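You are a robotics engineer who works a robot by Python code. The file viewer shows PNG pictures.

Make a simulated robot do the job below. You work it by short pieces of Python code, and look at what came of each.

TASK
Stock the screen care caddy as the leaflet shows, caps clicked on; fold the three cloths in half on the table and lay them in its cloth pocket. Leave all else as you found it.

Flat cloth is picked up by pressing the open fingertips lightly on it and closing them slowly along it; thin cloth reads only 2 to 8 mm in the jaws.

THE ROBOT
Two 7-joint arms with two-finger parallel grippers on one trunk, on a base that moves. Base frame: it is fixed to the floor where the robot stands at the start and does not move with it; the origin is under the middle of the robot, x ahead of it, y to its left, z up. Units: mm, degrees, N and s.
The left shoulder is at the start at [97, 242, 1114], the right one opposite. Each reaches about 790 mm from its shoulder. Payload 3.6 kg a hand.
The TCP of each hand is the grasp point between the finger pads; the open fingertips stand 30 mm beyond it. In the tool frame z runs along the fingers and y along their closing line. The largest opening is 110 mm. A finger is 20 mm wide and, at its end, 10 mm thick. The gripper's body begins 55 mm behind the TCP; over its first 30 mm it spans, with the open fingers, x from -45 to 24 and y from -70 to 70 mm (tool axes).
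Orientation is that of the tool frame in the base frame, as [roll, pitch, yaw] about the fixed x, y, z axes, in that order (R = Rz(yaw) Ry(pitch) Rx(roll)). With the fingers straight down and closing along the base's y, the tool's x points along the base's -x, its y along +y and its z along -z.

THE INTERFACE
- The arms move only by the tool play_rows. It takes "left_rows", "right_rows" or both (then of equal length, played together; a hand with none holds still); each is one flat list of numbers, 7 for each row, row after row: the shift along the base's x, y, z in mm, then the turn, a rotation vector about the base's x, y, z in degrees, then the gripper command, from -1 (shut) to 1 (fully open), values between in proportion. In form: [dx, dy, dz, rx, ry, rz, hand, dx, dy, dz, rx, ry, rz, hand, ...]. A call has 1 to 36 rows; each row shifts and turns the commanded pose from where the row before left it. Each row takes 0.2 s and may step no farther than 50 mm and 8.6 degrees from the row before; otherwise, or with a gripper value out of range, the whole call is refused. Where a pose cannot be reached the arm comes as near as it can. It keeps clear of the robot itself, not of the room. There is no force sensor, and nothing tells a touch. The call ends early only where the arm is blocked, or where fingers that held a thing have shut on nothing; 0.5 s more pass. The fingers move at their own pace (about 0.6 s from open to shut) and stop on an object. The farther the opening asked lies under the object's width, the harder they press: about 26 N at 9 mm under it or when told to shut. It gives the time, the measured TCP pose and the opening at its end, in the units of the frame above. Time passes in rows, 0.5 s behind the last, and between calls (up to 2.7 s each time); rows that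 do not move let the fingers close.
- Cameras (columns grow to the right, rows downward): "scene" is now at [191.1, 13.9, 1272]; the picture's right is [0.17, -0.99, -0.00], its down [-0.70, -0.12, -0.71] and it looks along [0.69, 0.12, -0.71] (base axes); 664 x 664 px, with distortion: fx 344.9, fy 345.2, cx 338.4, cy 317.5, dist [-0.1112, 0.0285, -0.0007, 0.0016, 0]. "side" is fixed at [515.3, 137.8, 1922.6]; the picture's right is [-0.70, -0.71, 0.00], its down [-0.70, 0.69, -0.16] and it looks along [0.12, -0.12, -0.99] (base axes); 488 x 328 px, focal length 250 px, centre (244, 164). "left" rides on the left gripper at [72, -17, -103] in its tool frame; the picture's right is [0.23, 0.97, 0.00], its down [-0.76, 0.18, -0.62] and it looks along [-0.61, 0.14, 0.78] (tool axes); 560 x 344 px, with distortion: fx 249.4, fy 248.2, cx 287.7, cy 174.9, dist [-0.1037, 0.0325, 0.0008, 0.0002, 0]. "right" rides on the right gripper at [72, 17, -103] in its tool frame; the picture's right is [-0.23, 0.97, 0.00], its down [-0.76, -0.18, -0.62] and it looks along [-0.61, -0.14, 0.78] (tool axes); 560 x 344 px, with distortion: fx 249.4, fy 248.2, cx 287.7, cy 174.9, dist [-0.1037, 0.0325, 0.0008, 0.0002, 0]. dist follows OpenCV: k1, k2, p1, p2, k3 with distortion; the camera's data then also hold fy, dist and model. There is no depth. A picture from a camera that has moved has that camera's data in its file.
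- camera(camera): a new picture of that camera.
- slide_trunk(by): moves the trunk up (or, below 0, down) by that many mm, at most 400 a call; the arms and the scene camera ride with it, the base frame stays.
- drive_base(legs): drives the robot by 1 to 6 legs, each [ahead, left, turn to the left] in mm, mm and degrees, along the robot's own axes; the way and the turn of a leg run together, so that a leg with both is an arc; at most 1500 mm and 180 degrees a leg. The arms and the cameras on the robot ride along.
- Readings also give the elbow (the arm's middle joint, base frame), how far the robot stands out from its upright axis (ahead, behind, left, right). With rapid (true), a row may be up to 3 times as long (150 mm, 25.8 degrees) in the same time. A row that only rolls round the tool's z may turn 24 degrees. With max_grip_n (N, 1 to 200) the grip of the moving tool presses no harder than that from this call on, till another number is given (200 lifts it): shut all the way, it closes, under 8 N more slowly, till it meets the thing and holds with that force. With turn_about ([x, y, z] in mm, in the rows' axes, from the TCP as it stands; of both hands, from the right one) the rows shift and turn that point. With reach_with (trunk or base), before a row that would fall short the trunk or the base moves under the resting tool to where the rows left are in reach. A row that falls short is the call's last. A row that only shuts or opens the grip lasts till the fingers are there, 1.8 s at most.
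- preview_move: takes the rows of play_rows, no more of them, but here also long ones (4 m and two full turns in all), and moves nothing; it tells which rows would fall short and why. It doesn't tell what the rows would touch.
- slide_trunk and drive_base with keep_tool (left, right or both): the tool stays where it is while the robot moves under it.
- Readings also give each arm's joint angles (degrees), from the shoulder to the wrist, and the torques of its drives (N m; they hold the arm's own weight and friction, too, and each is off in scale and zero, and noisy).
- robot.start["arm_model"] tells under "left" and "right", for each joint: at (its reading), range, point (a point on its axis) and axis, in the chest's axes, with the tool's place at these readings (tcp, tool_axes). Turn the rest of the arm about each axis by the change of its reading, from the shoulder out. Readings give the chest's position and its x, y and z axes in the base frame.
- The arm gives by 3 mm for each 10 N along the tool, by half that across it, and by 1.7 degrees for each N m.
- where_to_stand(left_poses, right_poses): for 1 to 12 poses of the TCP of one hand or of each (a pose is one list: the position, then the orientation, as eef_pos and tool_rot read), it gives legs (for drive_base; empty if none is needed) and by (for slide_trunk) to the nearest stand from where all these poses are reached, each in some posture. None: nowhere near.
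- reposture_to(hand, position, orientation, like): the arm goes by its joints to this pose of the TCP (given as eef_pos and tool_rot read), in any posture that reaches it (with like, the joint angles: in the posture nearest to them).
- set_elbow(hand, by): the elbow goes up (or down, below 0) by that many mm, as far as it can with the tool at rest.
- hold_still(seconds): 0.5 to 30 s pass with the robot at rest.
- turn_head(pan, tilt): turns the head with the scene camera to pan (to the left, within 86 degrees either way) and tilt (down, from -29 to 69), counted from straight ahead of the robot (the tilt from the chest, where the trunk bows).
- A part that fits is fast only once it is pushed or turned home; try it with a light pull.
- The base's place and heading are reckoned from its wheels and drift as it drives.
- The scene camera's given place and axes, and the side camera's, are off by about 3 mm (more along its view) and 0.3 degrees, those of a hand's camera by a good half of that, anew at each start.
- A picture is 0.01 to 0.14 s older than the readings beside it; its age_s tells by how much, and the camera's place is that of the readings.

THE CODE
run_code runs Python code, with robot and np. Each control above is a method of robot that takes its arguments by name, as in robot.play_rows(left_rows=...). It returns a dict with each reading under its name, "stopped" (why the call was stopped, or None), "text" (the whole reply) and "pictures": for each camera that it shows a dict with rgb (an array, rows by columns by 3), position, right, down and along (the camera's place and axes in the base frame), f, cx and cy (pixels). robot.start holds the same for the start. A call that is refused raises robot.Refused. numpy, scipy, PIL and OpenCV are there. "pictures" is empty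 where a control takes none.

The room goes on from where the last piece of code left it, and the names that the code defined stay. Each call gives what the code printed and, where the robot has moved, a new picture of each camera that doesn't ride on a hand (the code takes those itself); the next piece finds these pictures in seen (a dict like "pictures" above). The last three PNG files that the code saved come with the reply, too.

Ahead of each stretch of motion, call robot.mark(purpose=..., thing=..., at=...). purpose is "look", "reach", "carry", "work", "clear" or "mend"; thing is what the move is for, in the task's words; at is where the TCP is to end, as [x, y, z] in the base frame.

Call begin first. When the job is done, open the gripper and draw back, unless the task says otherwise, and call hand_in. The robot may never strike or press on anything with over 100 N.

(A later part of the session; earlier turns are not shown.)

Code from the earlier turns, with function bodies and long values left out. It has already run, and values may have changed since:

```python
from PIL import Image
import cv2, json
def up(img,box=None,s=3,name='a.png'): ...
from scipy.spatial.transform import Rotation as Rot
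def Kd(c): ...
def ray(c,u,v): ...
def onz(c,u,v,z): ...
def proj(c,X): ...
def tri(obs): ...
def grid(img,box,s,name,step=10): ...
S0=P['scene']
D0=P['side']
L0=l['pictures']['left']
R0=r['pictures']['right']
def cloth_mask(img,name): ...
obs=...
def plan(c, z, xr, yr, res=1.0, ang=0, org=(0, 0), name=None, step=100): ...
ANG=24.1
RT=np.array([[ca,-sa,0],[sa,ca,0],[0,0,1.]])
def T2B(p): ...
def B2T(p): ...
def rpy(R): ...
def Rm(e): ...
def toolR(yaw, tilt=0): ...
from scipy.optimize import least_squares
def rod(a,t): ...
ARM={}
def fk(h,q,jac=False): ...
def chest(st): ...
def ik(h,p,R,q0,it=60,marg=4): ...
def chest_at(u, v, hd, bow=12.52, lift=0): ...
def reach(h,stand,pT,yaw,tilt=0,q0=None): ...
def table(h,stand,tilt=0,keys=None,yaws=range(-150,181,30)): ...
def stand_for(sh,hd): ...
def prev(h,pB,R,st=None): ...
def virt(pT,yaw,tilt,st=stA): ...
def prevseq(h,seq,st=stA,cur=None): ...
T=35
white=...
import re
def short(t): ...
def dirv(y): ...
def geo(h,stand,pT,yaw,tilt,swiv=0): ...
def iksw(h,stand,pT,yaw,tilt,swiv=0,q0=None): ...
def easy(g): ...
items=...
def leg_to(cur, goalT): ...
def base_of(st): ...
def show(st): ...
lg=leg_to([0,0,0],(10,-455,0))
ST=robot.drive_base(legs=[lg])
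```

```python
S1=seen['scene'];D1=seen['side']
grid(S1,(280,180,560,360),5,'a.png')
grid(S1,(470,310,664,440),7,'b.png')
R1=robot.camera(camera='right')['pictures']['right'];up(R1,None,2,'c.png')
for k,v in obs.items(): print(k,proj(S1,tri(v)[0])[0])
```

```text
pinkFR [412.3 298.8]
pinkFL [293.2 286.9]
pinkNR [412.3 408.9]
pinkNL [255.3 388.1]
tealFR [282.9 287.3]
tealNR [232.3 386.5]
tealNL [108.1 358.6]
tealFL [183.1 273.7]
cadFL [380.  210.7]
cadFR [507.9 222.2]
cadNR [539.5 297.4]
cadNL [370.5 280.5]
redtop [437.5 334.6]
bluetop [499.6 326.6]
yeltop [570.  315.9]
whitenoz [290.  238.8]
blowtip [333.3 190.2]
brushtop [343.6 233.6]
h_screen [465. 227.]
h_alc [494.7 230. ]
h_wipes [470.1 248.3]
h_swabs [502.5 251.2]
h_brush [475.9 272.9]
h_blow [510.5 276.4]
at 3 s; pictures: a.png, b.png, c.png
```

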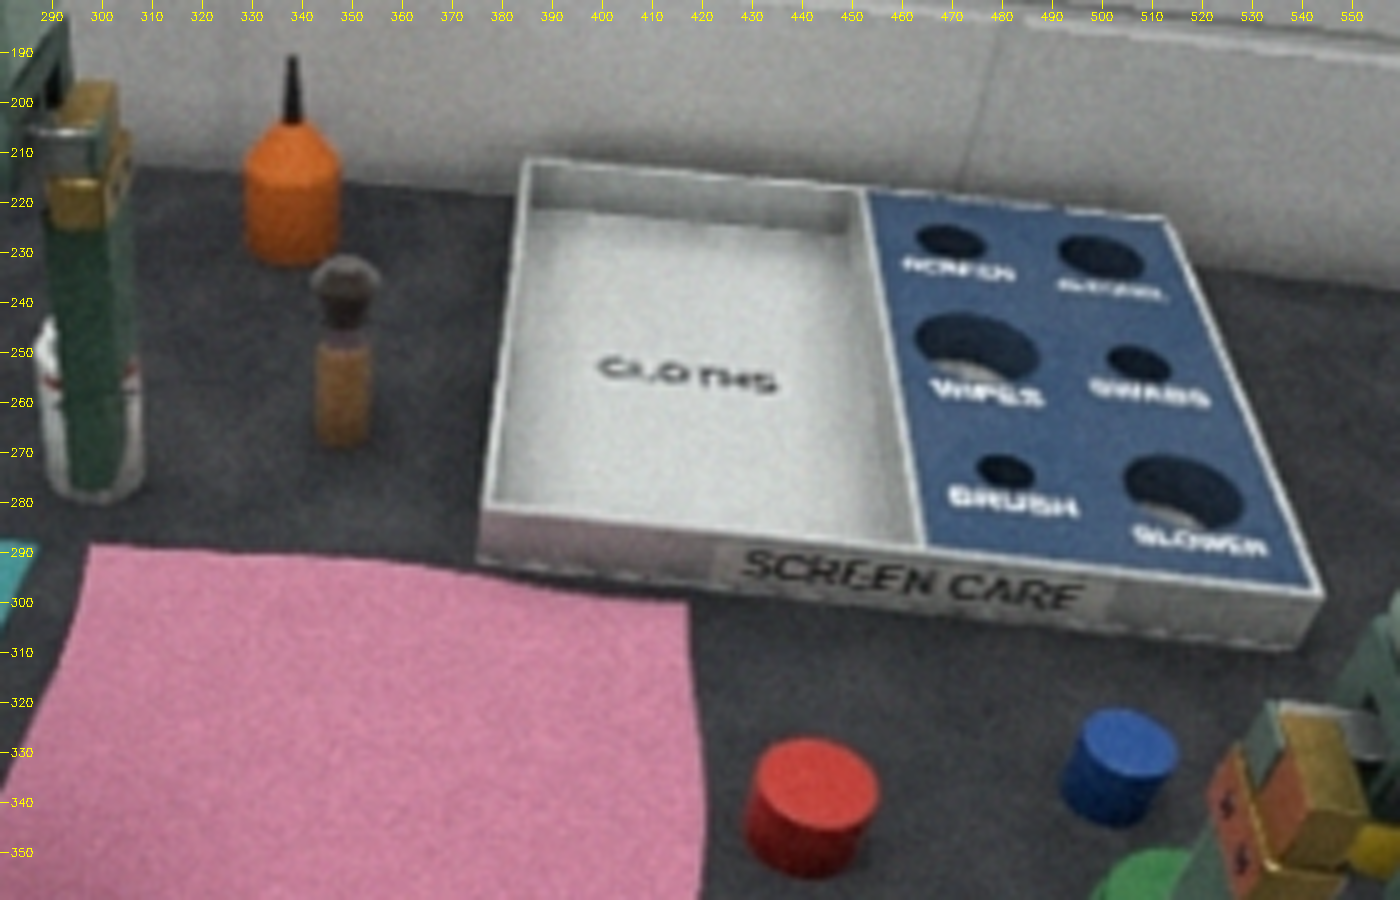

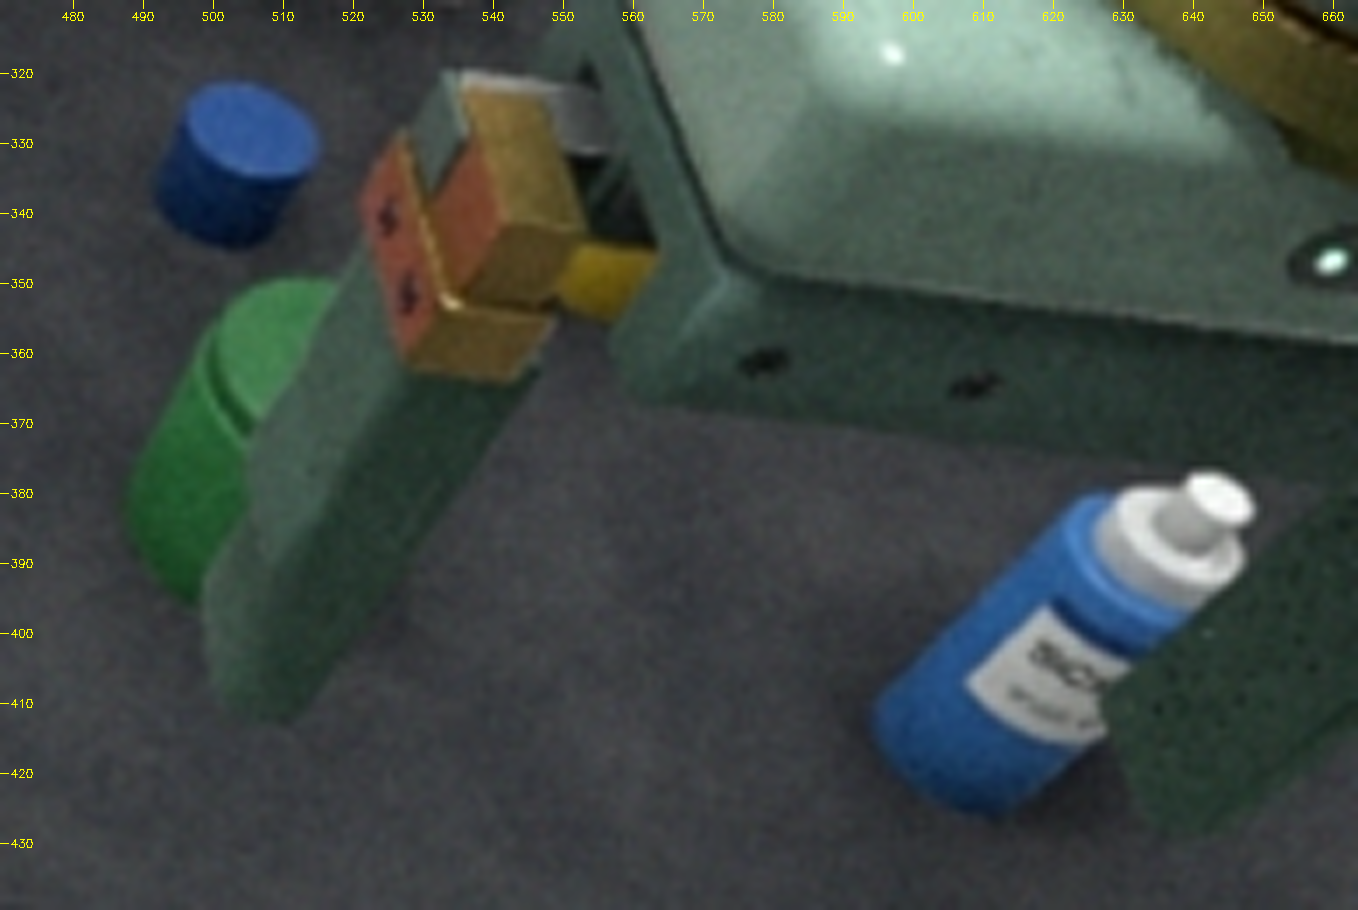

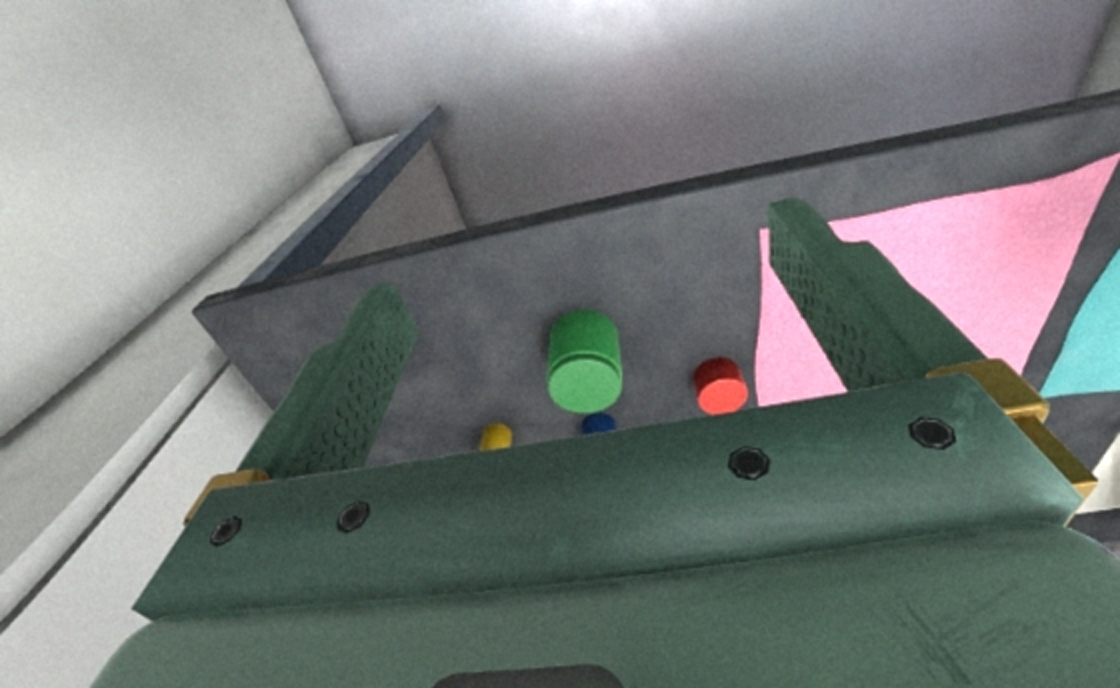

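```python
o2={k:[x for x in v if x[0] is S0 or x[0] is D0] for k,v in obs.items()}
add={'pinkFR':(417.3,300),'pinkFL':(297.5,288.4),'cadFL':(384.2,211),'cadFR':(513.3,222.5),'cadNR':(544.6,298.3),'cadNL':(375.3,281.3),'redtop':(442.8,336),'bluetop':(505.7,328.1),
'blowtip':(338,190.5),'h_screen':(469.8,228),'h_alc':(499.8,231),'h_wipes':(475,249),'h_swabs':(507.3,252.1),'h_brush':(480.7,273.8),'h_blow':(516.2,278.2),'pinkNR':(417,408.5),'pinkNL':(261.5,387.5),'tealNR':(238,386.5),'tealNL':(114,358.5),'tealFR':(287.3,288.3)}
for k,p in add.items(): o2[k].append((S1,*p))
o2['bluenoz']=[(S1,643.7,381),(D0,303.3,54.6)]
o2['pinkNL'].append((L0,126.5,48.5));o2['tealNR'].append((L0,151.5,37.5));o2['tealNL'].append((L0,347,3.5));o2['pinkFL'].append((L0,200.5,188));o2['tealFR'].append((L0,210.5,184.5))
o2['redtop'].append((R1,360.5,196));o2['pinkNR'].append((R1,379.5,114));o2['pinkNL'].append((R0,395,150.5))
o2['greentop']=[(R1,292.3,191.7),(D0,282.7,85.6)]
del o2['tealFL'],o2['brushtop']
def adj(c,e=None,drift=None):
    c=dict(c);M=np.array([c['right'],c['down'],c['along']]).T;p=np.array(c['position'],float)
    if e is not None: p=p+M@e[:3]; M=M@Rot.from_rotvec(np.radians(e[3:])).as_matrix()
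    if drift is not None:
        Rz=Rot.from_euler('z',drift[2],degrees=True).as_matrix(); p=Rz@p+[drift[0],drift[1],0]; M=Rz@M
    c['position']=p;c['right'],c['down'],c['along']=M.T
    return c
keys=list(o2)
def cams(x): return {id(S0):adj(S0,x[:6]),id(S1):adj(S1,x[:6],x[24:27]),id(D0):adj(D0,x[6:12]),id(L0):adj(L0,x[12:18]),id(R0):adj(R0,x[18:24]),id(R1):adj(R1,x[18:24],x[24:27])}
def f(x):
    C=cams(x);r=[];X=x[27:].reshape(-1,3)
    for k,Xk in zip(keys,X):
        for c,u,v in o2[k]: r+=list((proj(C[id(c)],Xk)[0]-[u,v])/0.5)
    sg=np.array([3,3,4,.3,.3,.3]*2+[3,3,3,.4,.4,.4]*2)
    zc=[X[i,2] for i,k in enumerate(keys) if k[:4] in('pink','teal')];zh=[X[i,2] for i,k in enumerate(keys) if k[:2] in('h_','ca')]
    return np.r_[r,x[:24]/sg,(zc-np.mean(zc))/.7,(zh-np.mean(zh))/.7]
x0=np.r_[np.zeros(27),np.concatenate([tri(o2[k])[0] for k in keys])]
s=least_squares(f,x0,loss='soft_l1');x=s.x
np.set_printoptions(precision=2)
print(x[:24].reshape(4,6),x[24:27],np.sqrt(np.mean(s.fun**2)))
np.set_printoptions(precision=1)
LM={k:B2T(X) for k,X in zip(keys,x[27:].reshape(-1,3))}
for k in LM: print(k,LM[k])
EC={'scene':x[:6].copy(),'side':x[6:12].copy(),'left':np.zeros(6),'right':np.zeros(6)};DR=x[24:27].copy()
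```

```text
[[ 0.18 -0.29 -2.72  0.04 -0.02  0.23]
 [-0.07  0.77 -0.12 -0.07  0.09 -0.08]
 [-1.23 -0.53  1.98  0.54 -0.08 -0.03]
 [ 0.73  0.43 -0.4  -0.21  0.1  -0.07]] [-6.43  5.24  0.42] 0.4029518117280109
pinkFR [ 742.1 -502.9  801.6]
pinkFL [ 737.1 -252.9  801.8]
pinkNR [ 489.2 -504.8  801.7]
pinkNL [ 485.8 -255.2  801.6]
tealFR [ 733.1 -231.4  801.8]
tealNR [ 481.5 -215.2  801.2]
tealNL [495.1  33.  801.7]
cadFL [1051.5 -411.1  830.4]
cadFR [1055.2 -748.7  830.4]
cadNR [ 756.8 -753.3  830.4]
cadNL [ 751.4 -414.   830.6]
redtop [ 625.5 -544.8  826.1]
bluetop [ 664.9 -661.   825.1]
yeltop [ 652.1 -760.7  880.7]
whitenoz [ 782.5 -243.3  893.6]
blowtip [ 993.3 -296.   905.8]
h_screen [1004.5 -630.3  830.4]
h_alc [1004.4 -705.2  830.5]
h_wipes [ 908.9 -631.6  830.4]
h_swabs [ 910.6 -706.7  830.4]
h_brush [ 814.5 -632.9  830.5]
h_blow [ 814.3 -707.5  830.4]
bluenoz [ 518.6 -808.3  895.3]
greentop [ 556.3 -649.7  861.8]
at 3 s; pictures: none, as the robot has not moved
```

```python
from scipy.ndimage import map_coordinates, gaussian_filter
RT0=RT.copy(); ANG0=ANG
def set_drift(d):
    global RT,OFF,ANG,DR
    DR=np.array(d,float);Rz=Rot.from_euler('z',d[2],degrees=True).as_matrix()
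    RT=Rz.T@RT0; OFF=-Rz.T@np.array([d[0],d[1],0]); ANG=ANG0-d[2]
def T2B(p): return RT@np.array(p,float)+OFF
def B2T(p): return RT.T@(np.array(p,float)-OFF)
def camT(c,name,drift=None):
    # camera in the table frame
    d=np.zeros(3) if name=='side' else (DR if drift is None else drift)
    c=adj(c,EC[name],d); c['position']=RT0.T@c['position']
    for k in('right','down','along'): c[k]=RT0.T@c[k]
    return c
set_drift(DR)
S0t=camT(S0,'scene',[0,0,0]);S1t=camT(S1,'scene');D0t=camT(D0,'side');R1t=camT(R1,'right')
def circ(c,r,a0=0,a1=360,n=24):
    a=np.radians(np.linspace(a0,a1,n,endpoint=(a1-a0<360))); 
    return np.array(c)+r*np.c_[np.cos(a),np.sin(a),0*a], np.c_[-np.sin(a),np.cos(a),0*a]
def seg(a,b,n=10):
    a=np.array(a,float);b=np.array(b,float);t=np.linspace(0,1,n)[:,None]
    return a+t*(b-a),np.tile((b-a)/np.linalg.norm(b-a),(n,1))
def cyl(cam,x,y,r,z0,z1,parts='tbs',n=16):
    d=cam['position'][:2]-[x,y];az=np.degrees(np.arctan2(d[1],d[0]));al=np.degrees(np.arccos(min(1,r/np.linalg.norm(d))))
    o=[]
    if 't' in parts: o.append(circ([x,y,z1],r,0,360,2*n))
    if 'f' in parts: o.append(circ([x,y,z1],r,az-al+5,az+al-5,n))
    if 'k' in parts: o.append(circ([x,y,z1],r,az+al,az-al+360,n))
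    if 'b' in parts: o.append(circ([x,y,z0],r,az-al+5,az+al-5,n))
    for sg,ch in((-1,'l'),(1,'r')):
        if 's' in parts or ch in parts:
            p=np.array([x,y,0])+r*dirv(az+sg*al); o.append(seg(p+[0,0,z0+2],p+[0,0,z1-2],n//2+2))
    return o
def cat(o): return np.vstack([a for a,b in o]),np.vstack([b for a,b in o])
def edgefit(views,x0,ws=(4,3,2,1.5),prior=None,minc=4,verbose=True):
    # views: list of (camfun(x) or cam, modelfun(x,cam), validmask or None)
    x=np.array(x0,float)
    G=[gaussian_filter(np.sqrt((v[0](x) if callable(v[0]) else v[0])['rgb'].astype(float)*255),(0.6,0.6,0)) for v in views]
    for w in ws:
        tg=[]
        for (cf,mf,*mk),g in zip(views,G):
            c=cf(x) if callable(cf) else cf
            X,Tn=cat(mf(x,c));p=proj(c,X);t=proj(c,X+.1*Tn)-p;t/=np.linalg.norm(t,axis=1)[:,None]+1e-9;nn=np.c_[-t[:,1],t[:,0]]
            ss=np.arange(-w-.5,w+.51,.125);Q=p[:,None]+ss[None,:,None]*nn[:,None]
            V=np.stack([map_coordinates(g[...,k],[Q[...,1],Q[...,0]],order=1,mode='nearest') for k in range(3)],-1)
            gr=np.linalg.norm(V[:,8:]-V[:,:-8],axis=2);sc=ss[4:-4]
            i=np.argmax(gr*(1-.3*(sc/w)**2),1);ar=np.arange(len(i))
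            wt=np.clip(gr-.75*gr[ar,i][:,None],0,None)*(np.abs(sc[None]-sc[i][:,None])<1.01);off=(wt*sc).sum(1)/(wt.sum(1)+1e-9)
            H,W=g.shape[:2];ok=(gr[ar,i]>minc)&(i>0)&(i<len(sc)-1)&(p[:,0]>2)&(p[:,0]<W-3)&(p[:,1]>2)&(p[:,1]<H-3)
            if mk and mk[0] is not None: ok&=mk[0][np.clip(p[:,1].astype(int),0,H-1),np.clip(p[:,0].astype(int),0,W-1)]>0
            tg.append((p+off[:,None]*nn,nn,ok))
        def f(x):
            r=[]
            for (cf,mf,*mk),(q,nn,ok) in zip(views,tg):
                c=cf(x) if callable(cf) else cf
                r.append((((proj(c,cat(mf(x,c))[0])-q)*nn).sum(1))[ok])
            r=np.concatenate(r)
            return np.r_[r,0.4*(x-np.array(x0))/np.array(prior if prior is not None else 50.)]
        s=least_squares(f,x,loss='cauchy',f_scale=max(.35,w/5));x=s.x
    r=s.fun[:-len(x)]
    if verbose: print('  n',len(r),'inl',int((abs(r)<.7).sum()),'med %.2f'%np.median(abs(r)))
    return x
def overlay(c,o,name=None,s=6,pad=25,box=None):
    p=proj(c,cat(o)[0]);H,W=c['rgb'].shape[:2]
    x0,y0,x1,y1=box or (max(0,int(p[:,0].min()-pad)),max(0,int(p[:,1].min()-pad)),min(W,int(p[:,0].max()+pad)),min(H,int(p[:,1].max()+pad)))
    im=cv2.resize(c['rgb'][y0:y1,x0:x1],None,fx=s,fy=s,interpolation=cv2.INTER_CUBIC).copy()
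    for u,v in p: cv2.circle(im,(int((u-x0+.5)*s),int((v-y0+.5)*s)),2,(255,0,255),-1)
    if name: Image.fromarray(im).save(name)
    return im
def mosaic(ims,name):
    H=max(i.shape[0] for i in ims)
    Image.fromarray(np.hstack([np.pad(i,((0,H-i.shape[0]),(0,4),(0,0))) for i in ims])).save(name)
ZT=800.;ZC=830.4
HO={}
for k,r in dict(h_screen=17,h_alc=21,h_wipes=28,h_swabs=14,h_brush=12,h_blow=26).items():
    m=lambda x,c:[circ([x[0],x[1],ZC],x[2])]
    HO[k]=edgefit([(S1t,m),(S0t,m),(D0t,m)],[*LM[k][:2],r],ws=(2,1.5,1),verbose=False);print(k,HO[k])
ims=[];OB={}
def fitobj(k,vs,x0,mf,**kw):
    x=edgefit([(c,mf) for c in vs],x0,**kw);OB[k]=x;print(k,x);ims.append(overlay(vs[0],mf(x,vs[0]),pad=12));return x
cm=lambda x,c:cyl(c,x[0],x[1],x[2],ZT,x[3])
fitobj('rcap',[S1t,S0t],[625,-545,21,826],cm)
fitobj('bcap',[S1t,S0t],[665,-661,17,825],cm)
fitobj('yel',[S0t],[652,-761,12,881],cm)
fitobj('green',[R1t,D0t],[556,-650,26,862],cm)
bm=lambda x,c:cyl(c,x[0],x[1],x[2],ZT,x[3]-28,'bs')+cyl(c,x[0],x[1],x[4],0,x[3],'t',8)
fitobj('blue',[S1t],[518.6,-808,15,895,6],bm)
fitobj('white',[S0t],[782.5,-243,19,893,6],bm)
fitobj('blower',[S1t,S0t],[993,-296,23],lambda x,c:cyl(c,x[0],x[1],x[2],ZT,845,'bs'))
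fitobj('brush',[S1t,S0t],[833,-345,10],lambda x,c:cyl(c,x[0],x[1],x[2],ZT,845,'bs'))
mosaic(ims[:4],'a.png');mosaic(ims[4:],'b.png')
```

```text
h_screen [1003.4 -630.1   17. ]
h_alc [1003.7 -705.2   21.2]
h_wipes [ 908.5 -631.4   28.6]
h_swabs [ 908.9 -706.2   14.6]
h_brush [ 813.7 -632.7   12. ]
h_blow [ 814.3 -707.6   24.9]
  n 135 inl 125 med 0.13
rcap [ 624.6 -544.2   21.   827.5]
  n 135 inl 126 med 0.22
bcap [ 662.5 -658.9   16.7  827.4]
  n 67 inl 63 med 0.16
yel [ 649.8 -757.7   13.8  882.9]
  n 135 inl 122 med 0.23
green [ 556.  -651.3   27.4  862.8]
  n 51 inl 49 med 0.09
blue [ 517.4 -806.6   17.2  898.     6.1]
  n 52 inl 48 med 0.08
white [ 788.  -244.4   21.4  893.7    0.1]
  n 72 inl 71 med 0.18
blower [ 996.6 -295.6   24. ]
  n 72 inl 60 med 0.35
brush [ 833.1 -346.7   11. ]
at 3 s; pictures: a.png, b.png
```

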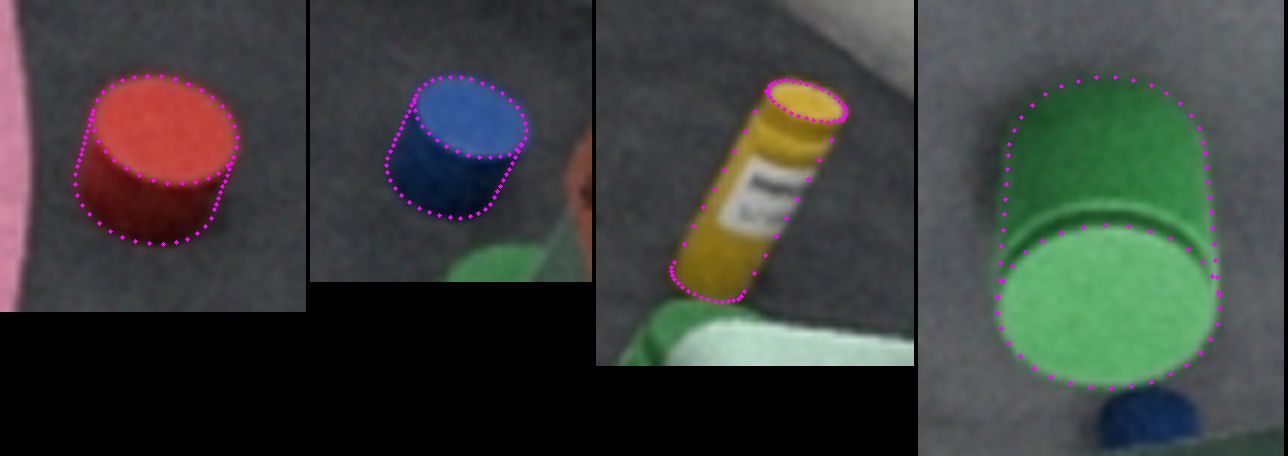

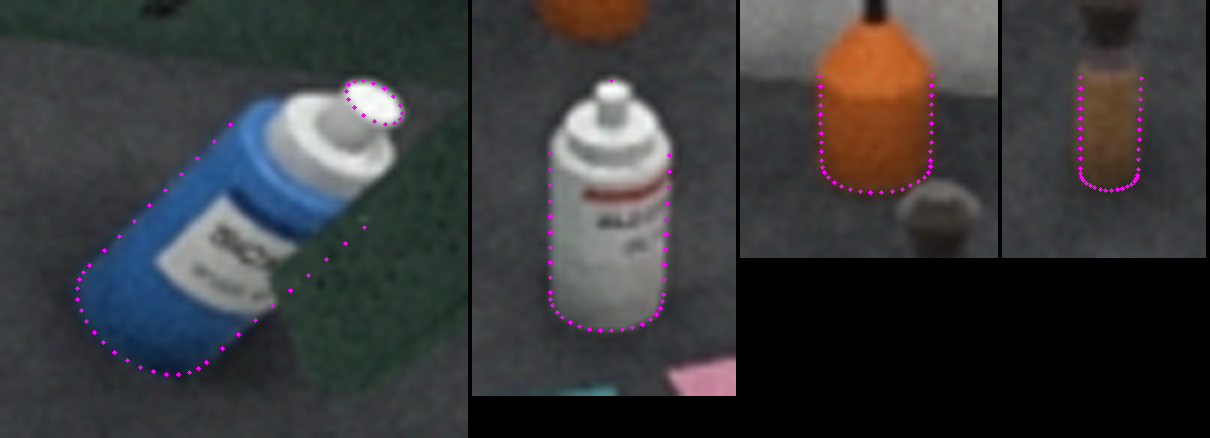

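```python
from scipy.spatial.transform import Slerp
from scipy.ndimage import gaussian_filter1d
GR={'left':1.0,'right':1.0}
def g_of(w): return float(np.clip(w/55.-1,-1,1))
def cur(h): return B2T(ST[h+'_eef_pos']),RT.T@Rm(ST[h+'_tool_rot'])
def TR(yaw,tilt=0): return RT.T@toolR(yaw,tilt)
CMD={}
def sync(h=None):
    for k in ([h] if h else ['left','right']): CMD[k]=cur(k)
sync()
def dense(h,wps,blend):
    p0,R0_=CMD[h];P_=[p0];Rs=[R0_];G=[GR[h]]
    for w in wps:
        P_.append(np.array(w[0],float));Rs.append(w[1] if len(w)>1 and w[1] is not None else Rs[-1]);G.append(w[2] if len(w)>2 and w[2] is not None else G[-1])
    P_=np.array(P_);Rs=Rot.from_matrix(np.array(Rs))
    L=np.array([max(np.linalg.norm(P_[i+1]-P_[i]),np.degrees((Rs[i+1]*Rs[i].inv()).magnitude())*50/8.2,1e-3) for i in range(len(P_)-1)])
    S=np.r_[0,np.cumsum(L)];s=np.linspace(0,S[-1],int(S[-1])+3)
    p=np.c_[[np.interp(s,S,P_[:,k]) for k in range(3)]].T
    rv=(Slerp(S,Rs)(s)*Rs[0].inv()).as_rotvec()
    A=np.c_[p,rv]
    if blend and len(wps)>1:
        n=len(A)-1;E=np.vstack([2*A[0]-A[:0:-1],A,2*A[-1]-A[-2::-1]]);A=gaussian_filter1d(E,blend,axis=0)[n:2*n+1]
    return s,A,np.interp(s,S,G),Rs[0]
def prof(L,v,v0,v1,acc):
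    st=[];
    for n in range(1,200):
        k=np.arange(n);st=np.minimum(np.minimum(v0+acc*k,v1+acc*k[::-1]),v)
        if st.sum()>=L: break
    return np.cumsum(st)/st.sum()
def mkrows(plans,v=45,v0=14,v1=8,acc=14,blend=14):
    D={h:dense(h,w,blend) for h,w in plans.items()}
    fr=prof(max(d[0][-1] for d in D.values()),v,min(v0,v),min(v1,v),acc);out={};end={}
    for h,(s,A,G,R0_) in D.items():
        pp,Rp=CMD[h][0],R0_;rows=[]
        for f_ in fr:
            a=np.array([np.interp(f_*s[-1],s,A[:,k]) for k in range(6)]);R=Rot.from_rotvec(a[3:])*R0_
            rows.append([*(RT@(a[:3]-pp)),*(RT@np.degrees((R*Rp.inv()).as_rotvec())),np.interp(f_*s[-1],s,G)]);pp,Rp=a[:3],R
        out[h]=np.array(rows);end[h]=(pp,Rp.as_matrix())
    return out,end
def pv(right=None,left=None,**kw):
    out,_=mkrows({h:w for h,w in(('right',right),('left',left)) if w},**kw)
    return robot.preview_move(**{h+'_rows':[float(x) for x in r[:36].ravel()] for h,r in out.items()})['text']
def play(out,end,**opt):
    global ST
    n=len(next(iter(out.values())))
    for i in range(0,n,36):
        ST=robot.play_rows(**{h+'_rows':[float(x) for x in r[i:i+36].ravel()] for h,r in out.items()},**opt)
        for h,r in out.items(): GR[h]=float(r[min(i+35,n-1),6])
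        if ST['stopped']:
            print('STOPPED',ST['stopped']);sync();return False
    for h in out:
        CMD[h]=end[h];p,R=cur(h)
        print(h,n,'rows; at',p,'err',p-end[h][0],'rot err',np.degrees(Rot.from_matrix(R@end[h][1].T).as_rotvec()),'w',ST[h+'_width'],'q',np.round(ST[h+'_joint angles']),'elb',np.round(B2T(ST[h+'_elbow'])))
    return True
def go(right=None,left=None,opt={},check=True,**kw):
    out,end=mkrows({h:w for h,w in(('right',right),('left',left)) if w},**kw)
    if check:
        t=robot.preview_move(**{h+'_rows':[float(x) for x in r[:36].ravel()] for h,r in out.items()})['text']
        if 'every row' not in t: raise RuntimeError(t)
    return play(out,end,**opt)
def grip(n=1,opt={},**ws):
    out={h:np.array([[0,0,0,0,0,0,g]]*n,float) for h,g in ws.items()}
    return play(out,{h:CMD[h] for h in ws},**opt)
def mark(purpose,thing,pT): robot.mark(purpose=purpose,thing=thing,at=[round(float(x),1) for x in T2B(pT)])
def snap(name): return camT(robot.camera(camera=name)['pictures'][name],name)
Rg=TR(-30,30);zt=Rg[:,2];print(zt)
pb=np.array([*OB['blue'][:2],862])
mark('reach','blue screen spray bottle',pb)
go(right=[(pb-100*zt,Rg,g_of(72))],left=[([420,-150,1040],TR(0,0))])
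H1=snap('right');overlay(H1,bm(OB['blue'],H1),'a.png',2,box=(0,0,560,344))
```

```text
[ 0.4 -0.2 -0.9]
right 9 rows; at [ 473.3 -781.9  948.7] err [-0.7 -0.4  0.1] rot err [-0.1 -0.2 -0.1] w 72.5 q [ 105.   72.  -93.  134. -156.  110. -123.] elb [ 230. -975. 1118.]
left 9 rows; at [ 419.7 -150.4 1040.3] err [-0.3 -0.4  0.3] rot err [0.1 0.  0.2] w 110.0 q [ 124.   67.  -92.  124.  152. -126.  103.] elb [ 247.   73. 1168.]
at 5 s; pictures: scene, side, a.png
```

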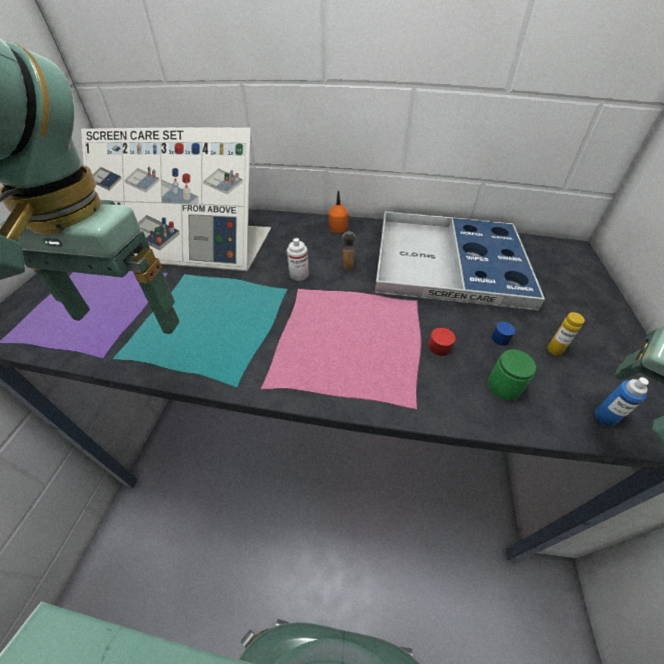

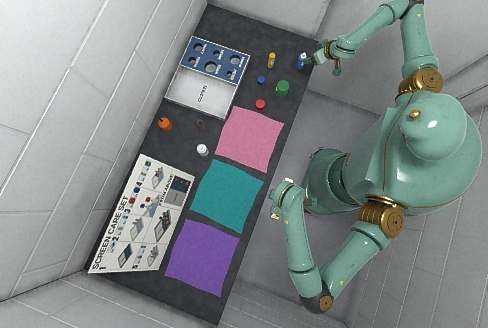

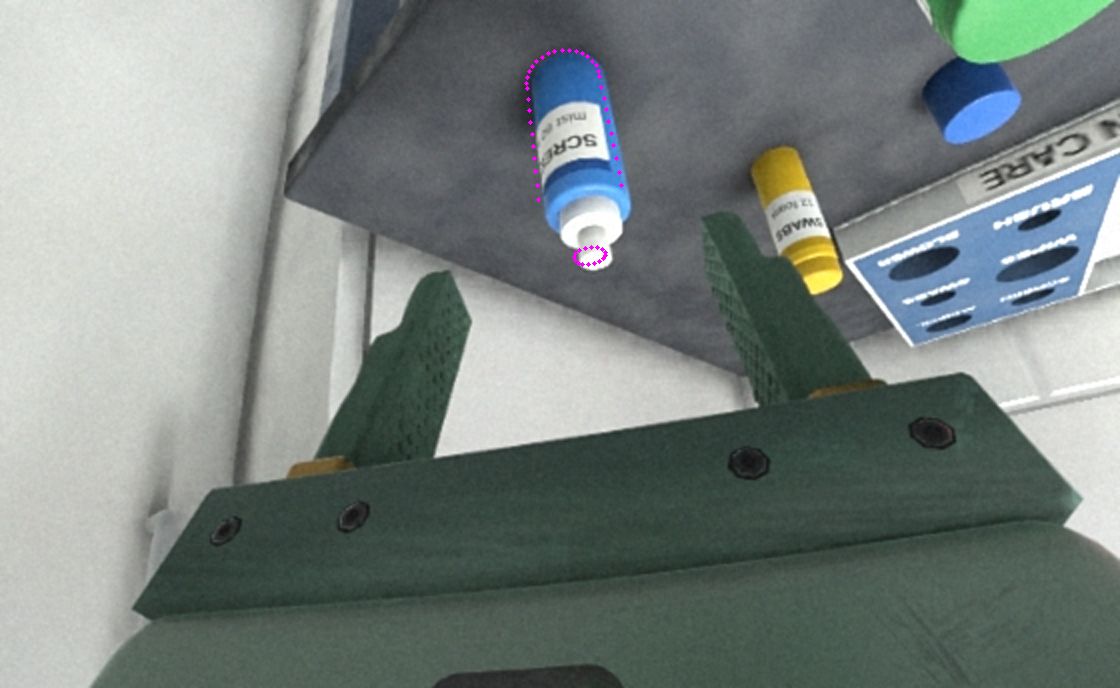

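```python
S2=camT(seen['scene'],'scene')
up(S2,(78,120,260,275),7,'a.png')
ims=[]
fitobj('yel',[S2,S0t],OB['yel'],cm)
fitobj('green',[S2,R1t],OB['green'],cm)
fitobj('white',[S2,S0t],[783,-243,20,894,6],bm,prior=[5,5,3,3,.5])
fitobj('blue',[S2],OB['blue'],bm)
xb=edgefit([(H1,bm)],OB['blue']);print('hand',xb)
mosaic(ims,'b.png')
overlay(H1,bm(xb,H1),'c.png',7)
```

```text
n 135 inl 130 med 0.17
yel [ 650.1 -758.4   13.8  882.7]
  n 133 inl 84 med 0.48
green [ 555.7 -650.3   27.   860.6]
  n 102 inl 98 med 0.26
white [ 786.1 -243.1   20.9  894.9    0. ]
  n 52 inl 52 med 0.13
blue [ 517.4 -806.7   17.3  897.7    6. ]
code18:25: RuntimeWarning: invalid value encountered in arccos
  d=cam['position'][:2]-[x,y];az=np.degrees(np.arctan2(d[1],d[0]));al=np.degrees(np.arccos(min(1,r/np.linalg.norm(d))))
  n 51 inl 49 med 0.13
hand [ 520.  -805.7   17.5  899.2    6.7]
at 5 s; pictures: a.png, b.png, c.png
```

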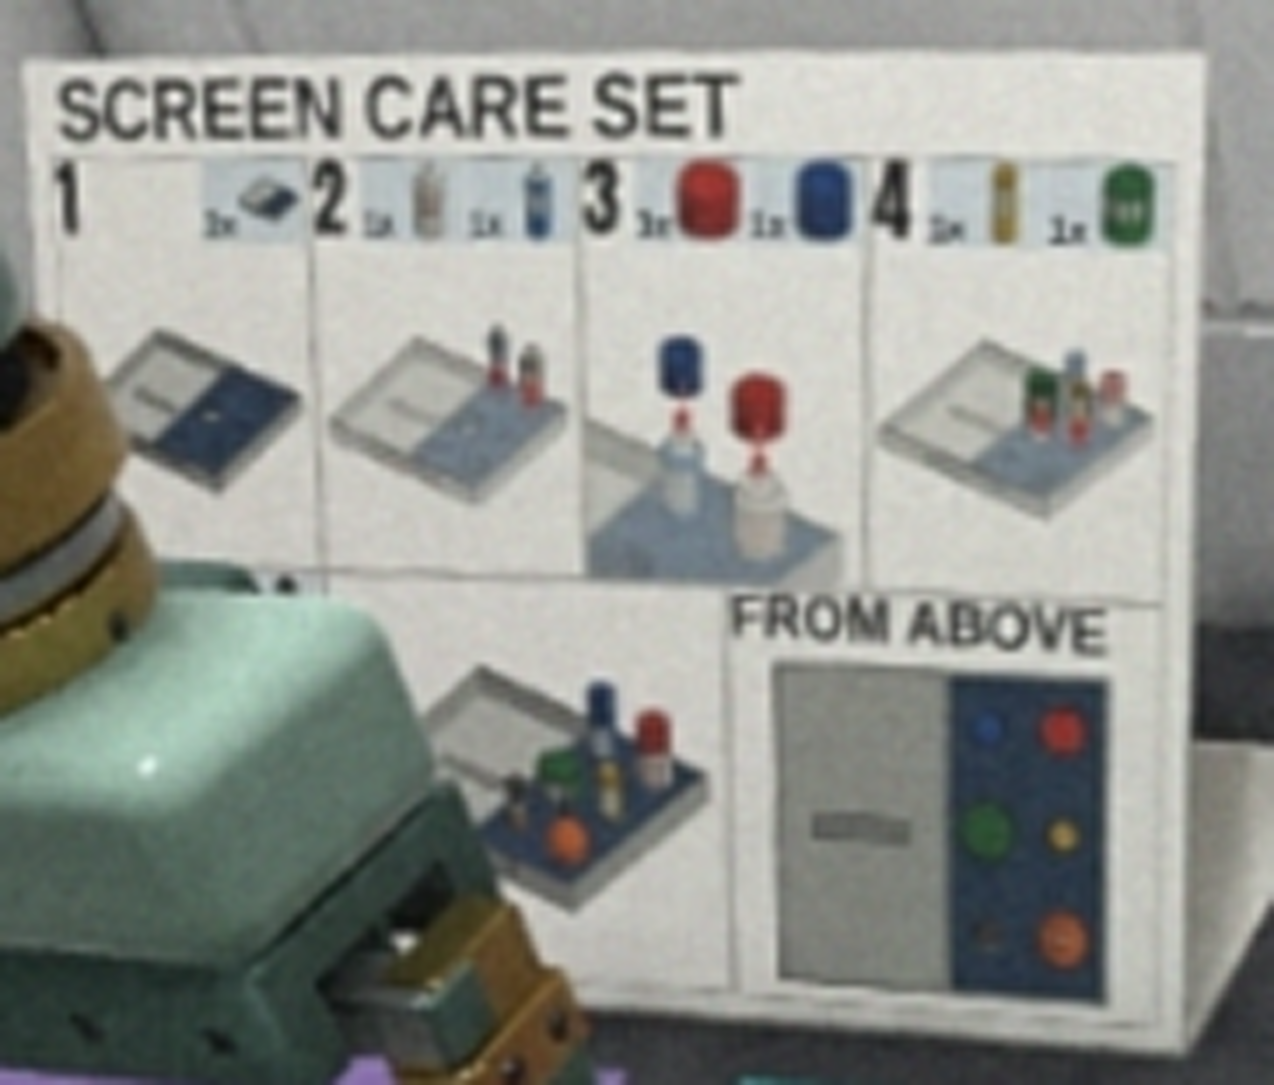

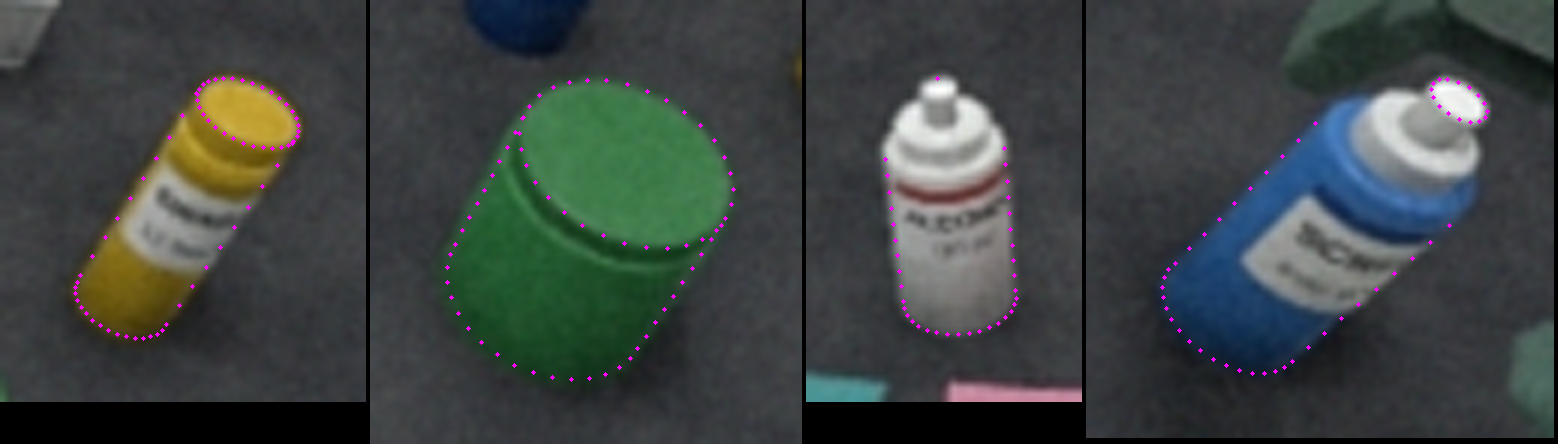

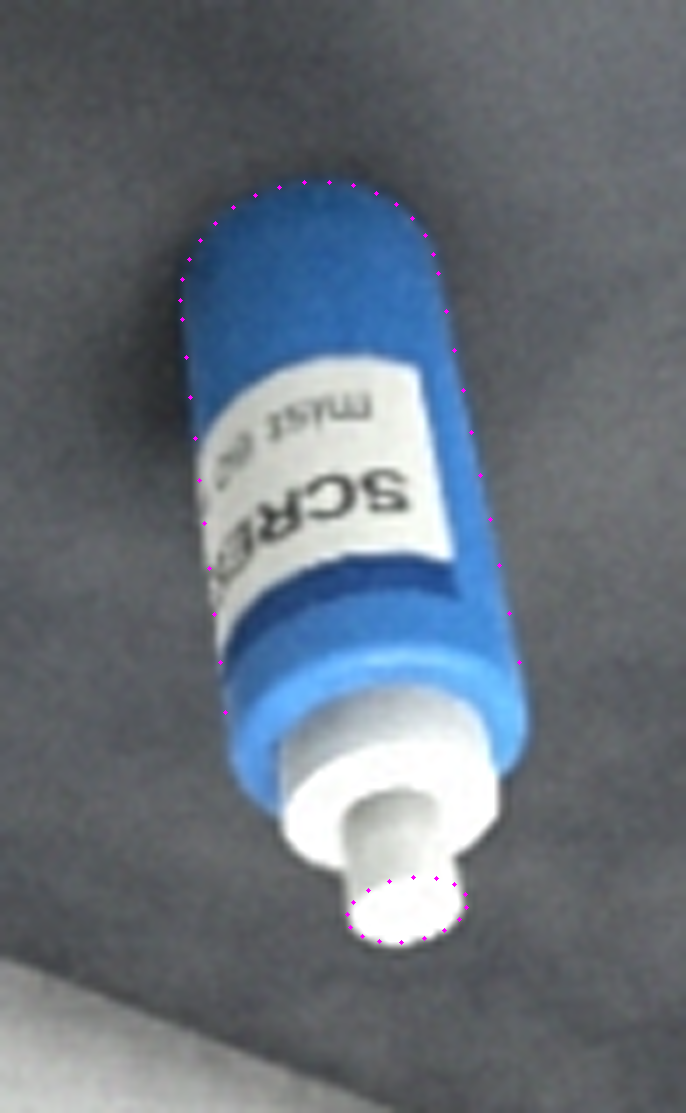

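```python
import inspect
_src_gamma=1.0
def edgefit(views,x0,ws=(4,3,2,1.5),prior=None,minc=4,verbose=True):
    x=np.array(x0,float)
    G=[gaussian_filter((v[0](x) if callable(v[0]) else v[0])['rgb'].astype(float),(0.6,0.6,0)) for v in views]
    for w in ws:
        tg=[]
        for (cf,mf,*mk),g in zip(views,G):
            c=cf(x) if callable(cf) else cf
            X,Tn=cat(mf(x,c));p=proj(c,X);t=proj(c,X+.1*Tn)-p;t/=np.linalg.norm(t,axis=1)[:,None]+1e-9;nn=np.c_[-t[:,1],t[:,0]]
            ss=np.arange(-w-.5,w+.51,.125);Q=p[:,None]+ss[None,:,None]*nn[:,None]
            V=np.stack([map_coordinates(g[...,k],[Q[...,1],Q[...,0]],order=1,mode='nearest') for k in range(3)],-1)
            gr=np.linalg.norm(V[:,8:]-V[:,:-8],axis=2);sc=ss[4:-4]
            i=np.argmax(gr*(1-.3*(sc/w)**2),1);ar=np.arange(len(i))
            wt=np.clip(gr-.75*gr[ar,i][:,None],0,None)*(np.abs(sc[None]-sc[i][:,None])<1.01);off=(wt*sc).sum(1)/(wt.sum(1)+1e-9)
            H,W=g.shape[:2];ok=(gr[ar,i]>minc)&(i>0)&(i<len(sc)-1)&(p[:,0]>2)&(p[:,0]<W-3)&(p[:,1]>2)&(p[:,1]<H-3)
            if mk and mk[0] is not None: ok&=mk[0][np.clip(p[:,1].astype(int),0,H-1),np.clip(p[:,0].astype(int),0,W-1)]>0
            tg.append((p+off[:,None]*nn,nn,ok))
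        def f(x):
            r=[]
            for (cf,mf,*mk),(q,nn,ok) in zip(views,tg):
                c=cf(x) if callable(cf) else cf
                r.append((((proj(c,cat(mf(x,c))[0])-q)*nn).sum(1))[ok])
            r=np.concatenate(r)
            return np.r_[r,0.4*(x-np.array(x0))/np.array(prior if prior is not None else 50.)]
        s=least_squares(f,x,loss='cauchy',f_scale=max(.35,w/5));x=s.x
    r=s.fun[:-len(x)]
    if verbose: print('  n',len(r),'inl',int((abs(r)<.7).sum()),'med %.2f'%np.median(abs(r)))
    return x
pb=np.array([519.5,-805.8,862])
go(right=[(pb,Rg)],v=35)
H2=snap('right')
overlay(H2,bm(xb,H2),'a.png',2.5,box=(0,0,560,344))
```

```text
right 5 rows; at [ 519.2 -806.1  862.3] err [-0.3 -0.3  0.3] rot err [-0.  -0.2 -0. ] w 72.5 q [  93.   69.  -96.  121. -159.   92. -118.] elb [ 245. -968. 1087.]
at 6 s; pictures: scene, side, a.png
```

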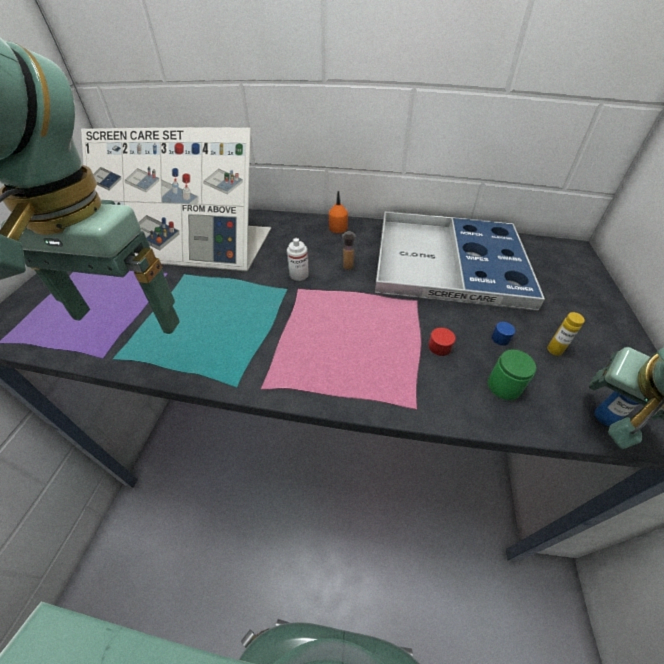

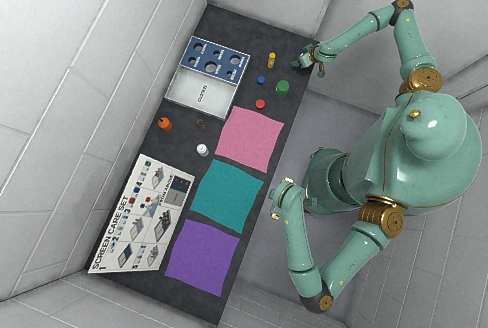

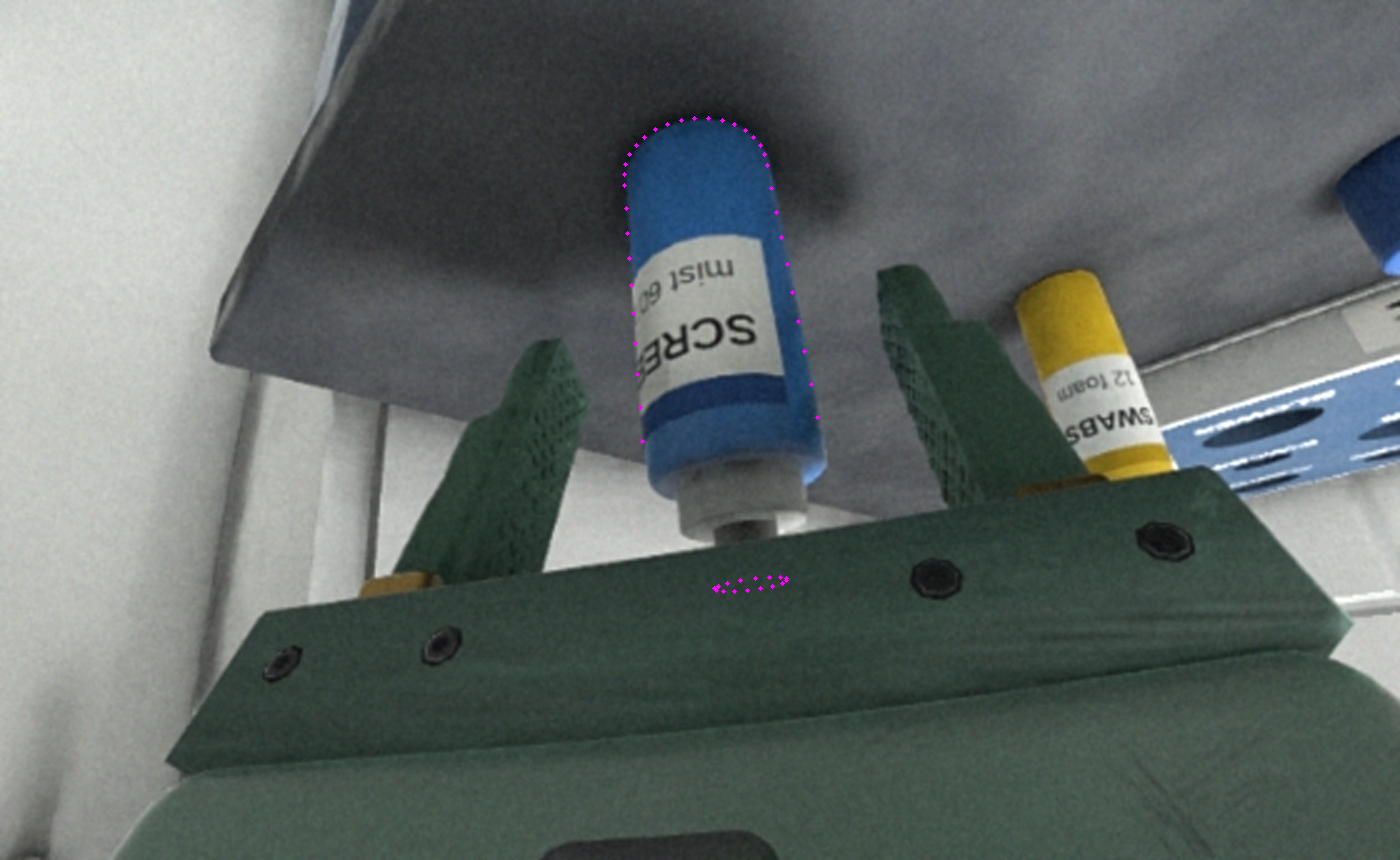

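```python
np.set_printoptions(precision=2)
m4=lambda x,c:cyl(c,x[0],x[1],x[2],x[3],x[3]+66,'bs',24)
xb2=edgefit([(H1,m4),(H2,m4)],[520,-805.7,17.3,800]);print('joint',xb2)
grip(right=-1)
H3=snap('right')
def held_model(R_,hh,parts='bs'):
    # x: bottom centre (3), tilt about table x,y (deg), radius
    def m(x,c):
        Q=Rot.from_rotvec(np.radians([x[3],x[4],0])).as_matrix()
        cc=dict(c);cc['position']=Q.T@(c['position']-x[:3])
        return [(a@Q.T+x[:3],b@Q.T) for a,b in cyl(cc,0,0,x[5],0,hh,parts,24)]
    return m
hm=held_model(None,66)
xh=edgefit([(H3,hm)],[xb2[0],xb2[1],xb2[3],0,0,xb2[2]],prior=[3,3,.1,1,1,.1]);print('held',xh)
p,R=cur('right');print('in tool',R.T@(xh[:3]-p), 'before',R.T@(np.r_[xb2[:2],xb2[3]]-p))
overlay(H3,hm(xh,H3),'a.png',5)
```

```text
n 104 inl 96 med 0.31
joint [ 521.07 -806.16   17.62  799.22]
right 1 rows; at [ 518.76 -806.56  862.9 ] err [-0.74 -0.76  0.9 ] rot err [ 0.02 -0.13 -0.03] w 33.0 q [  93.   69.  -96.  121. -159.   92. -118.] elb [ 244. -967. 1087.]
  n 52 inl 49 med 0.11
held [ 522.16 -808.6   799.22    0.61   -0.96   18.05]
in tool [28.5  -0.16 57.08] before [30.38  1.41 56.  ]
at 8 s; pictures: scene, side, a.png
```

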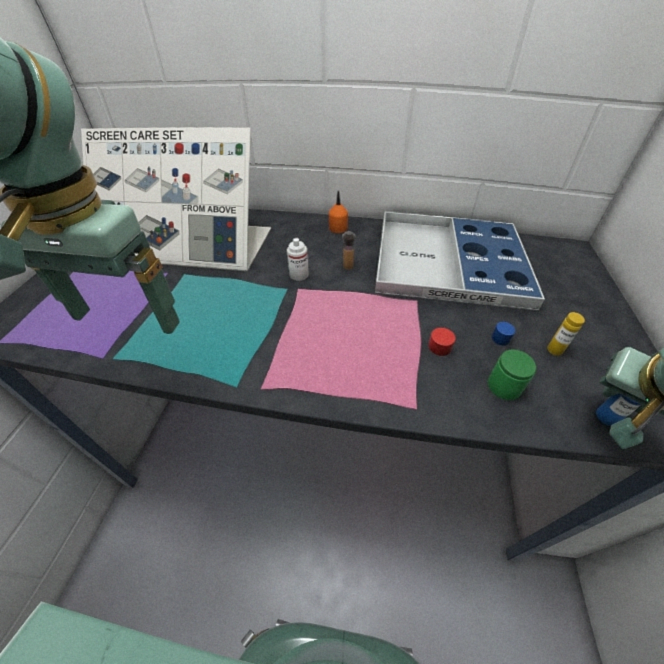

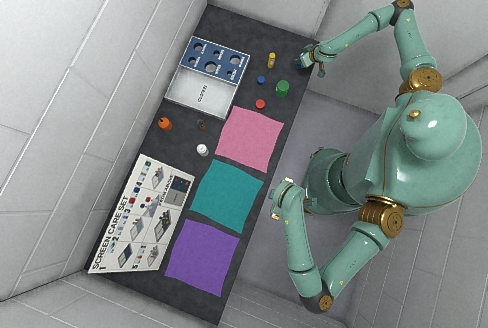

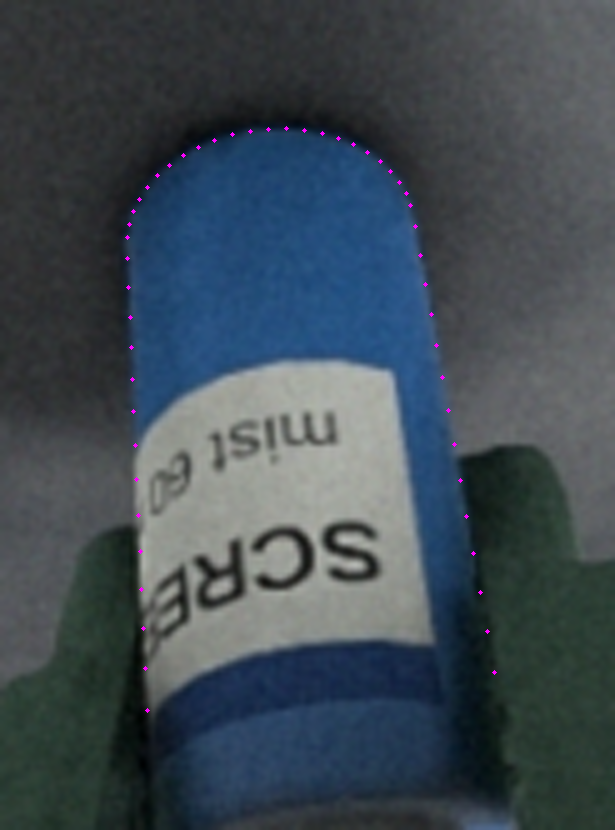

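```python
def stand_now():
    c=B2T(ST['chest position']);R=RT.T@np.array(ST['chest axes']).T;hd=np.degrees(np.arctan2(-R[0,1],R[1,1]))
    b=ST['robot x, y, heading'];return np.r_[B2T([b[0],b[1],0])[:2],hd]
def v2now(p,R,st):
    s=stand_now();Q=Rot.from_euler('z',s[2]-st[2],degrees=True).as_matrix()
    return Q@(np.array(p,float)-[st[0],st[1],0])+[s[0],s[1],0],Q@R
def pvs(seqs,st=None):
    kw={}
    for h,seq in seqs.items():
        p0,R0_=CMD[h];rows=[]
        for w in seq:
            p,R=(np.array(w[0],float),w[1])
            s_=w[2] if len(w)>2 else st
            if s_ is not None: p,R=v2now(p,R,s_)
            rows+=[*map(float,RT@(p-p0)),*map(float,RT@np.degrees(Rot.from_matrix(R@R0_.T).as_rotvec())),GR[h]];p0,R0_=p,R
        kw[h+'_rows']=rows
    return short(robot.preview_move(**kw)['text'])
print(stand_now())
for F in [(250,-380,5),(245,-400,5),(255,-370,8)]:
  for y in (-20,-30):
    s=[([530,-803,930],TR(-30,30),None),([660,-770,975],TR(y-5,30),None),([1003,-630,920],TR(y,30)),([1003,-630,865],TR(y,30)),([950,-605,960],TR(y,30)),([740,-280,960],TR(10,30)),([785,-243,862],TR(10,30)),([790,-250,980],TR(10,30)),([960,-670,985],TR(y,30)),([1003,-705,920],TR(y,30)),([1003,-705,865],TR(y,30)),([995,-700,950],TR(y,30))]
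    print(F,y,pvs({'right':s},F))
```

```text
[   9.25 -444.55   -0.24]
(250, -380, 5) -20 ok
(250, -380, 5) -30 ok
(245, -400, 5) -20 ok
(245, -400, 5) -30 ok
(255, -370, 8) -20 ok
(255, -370, 8) -30 ok
at 8 s; pictures: scene, side
```

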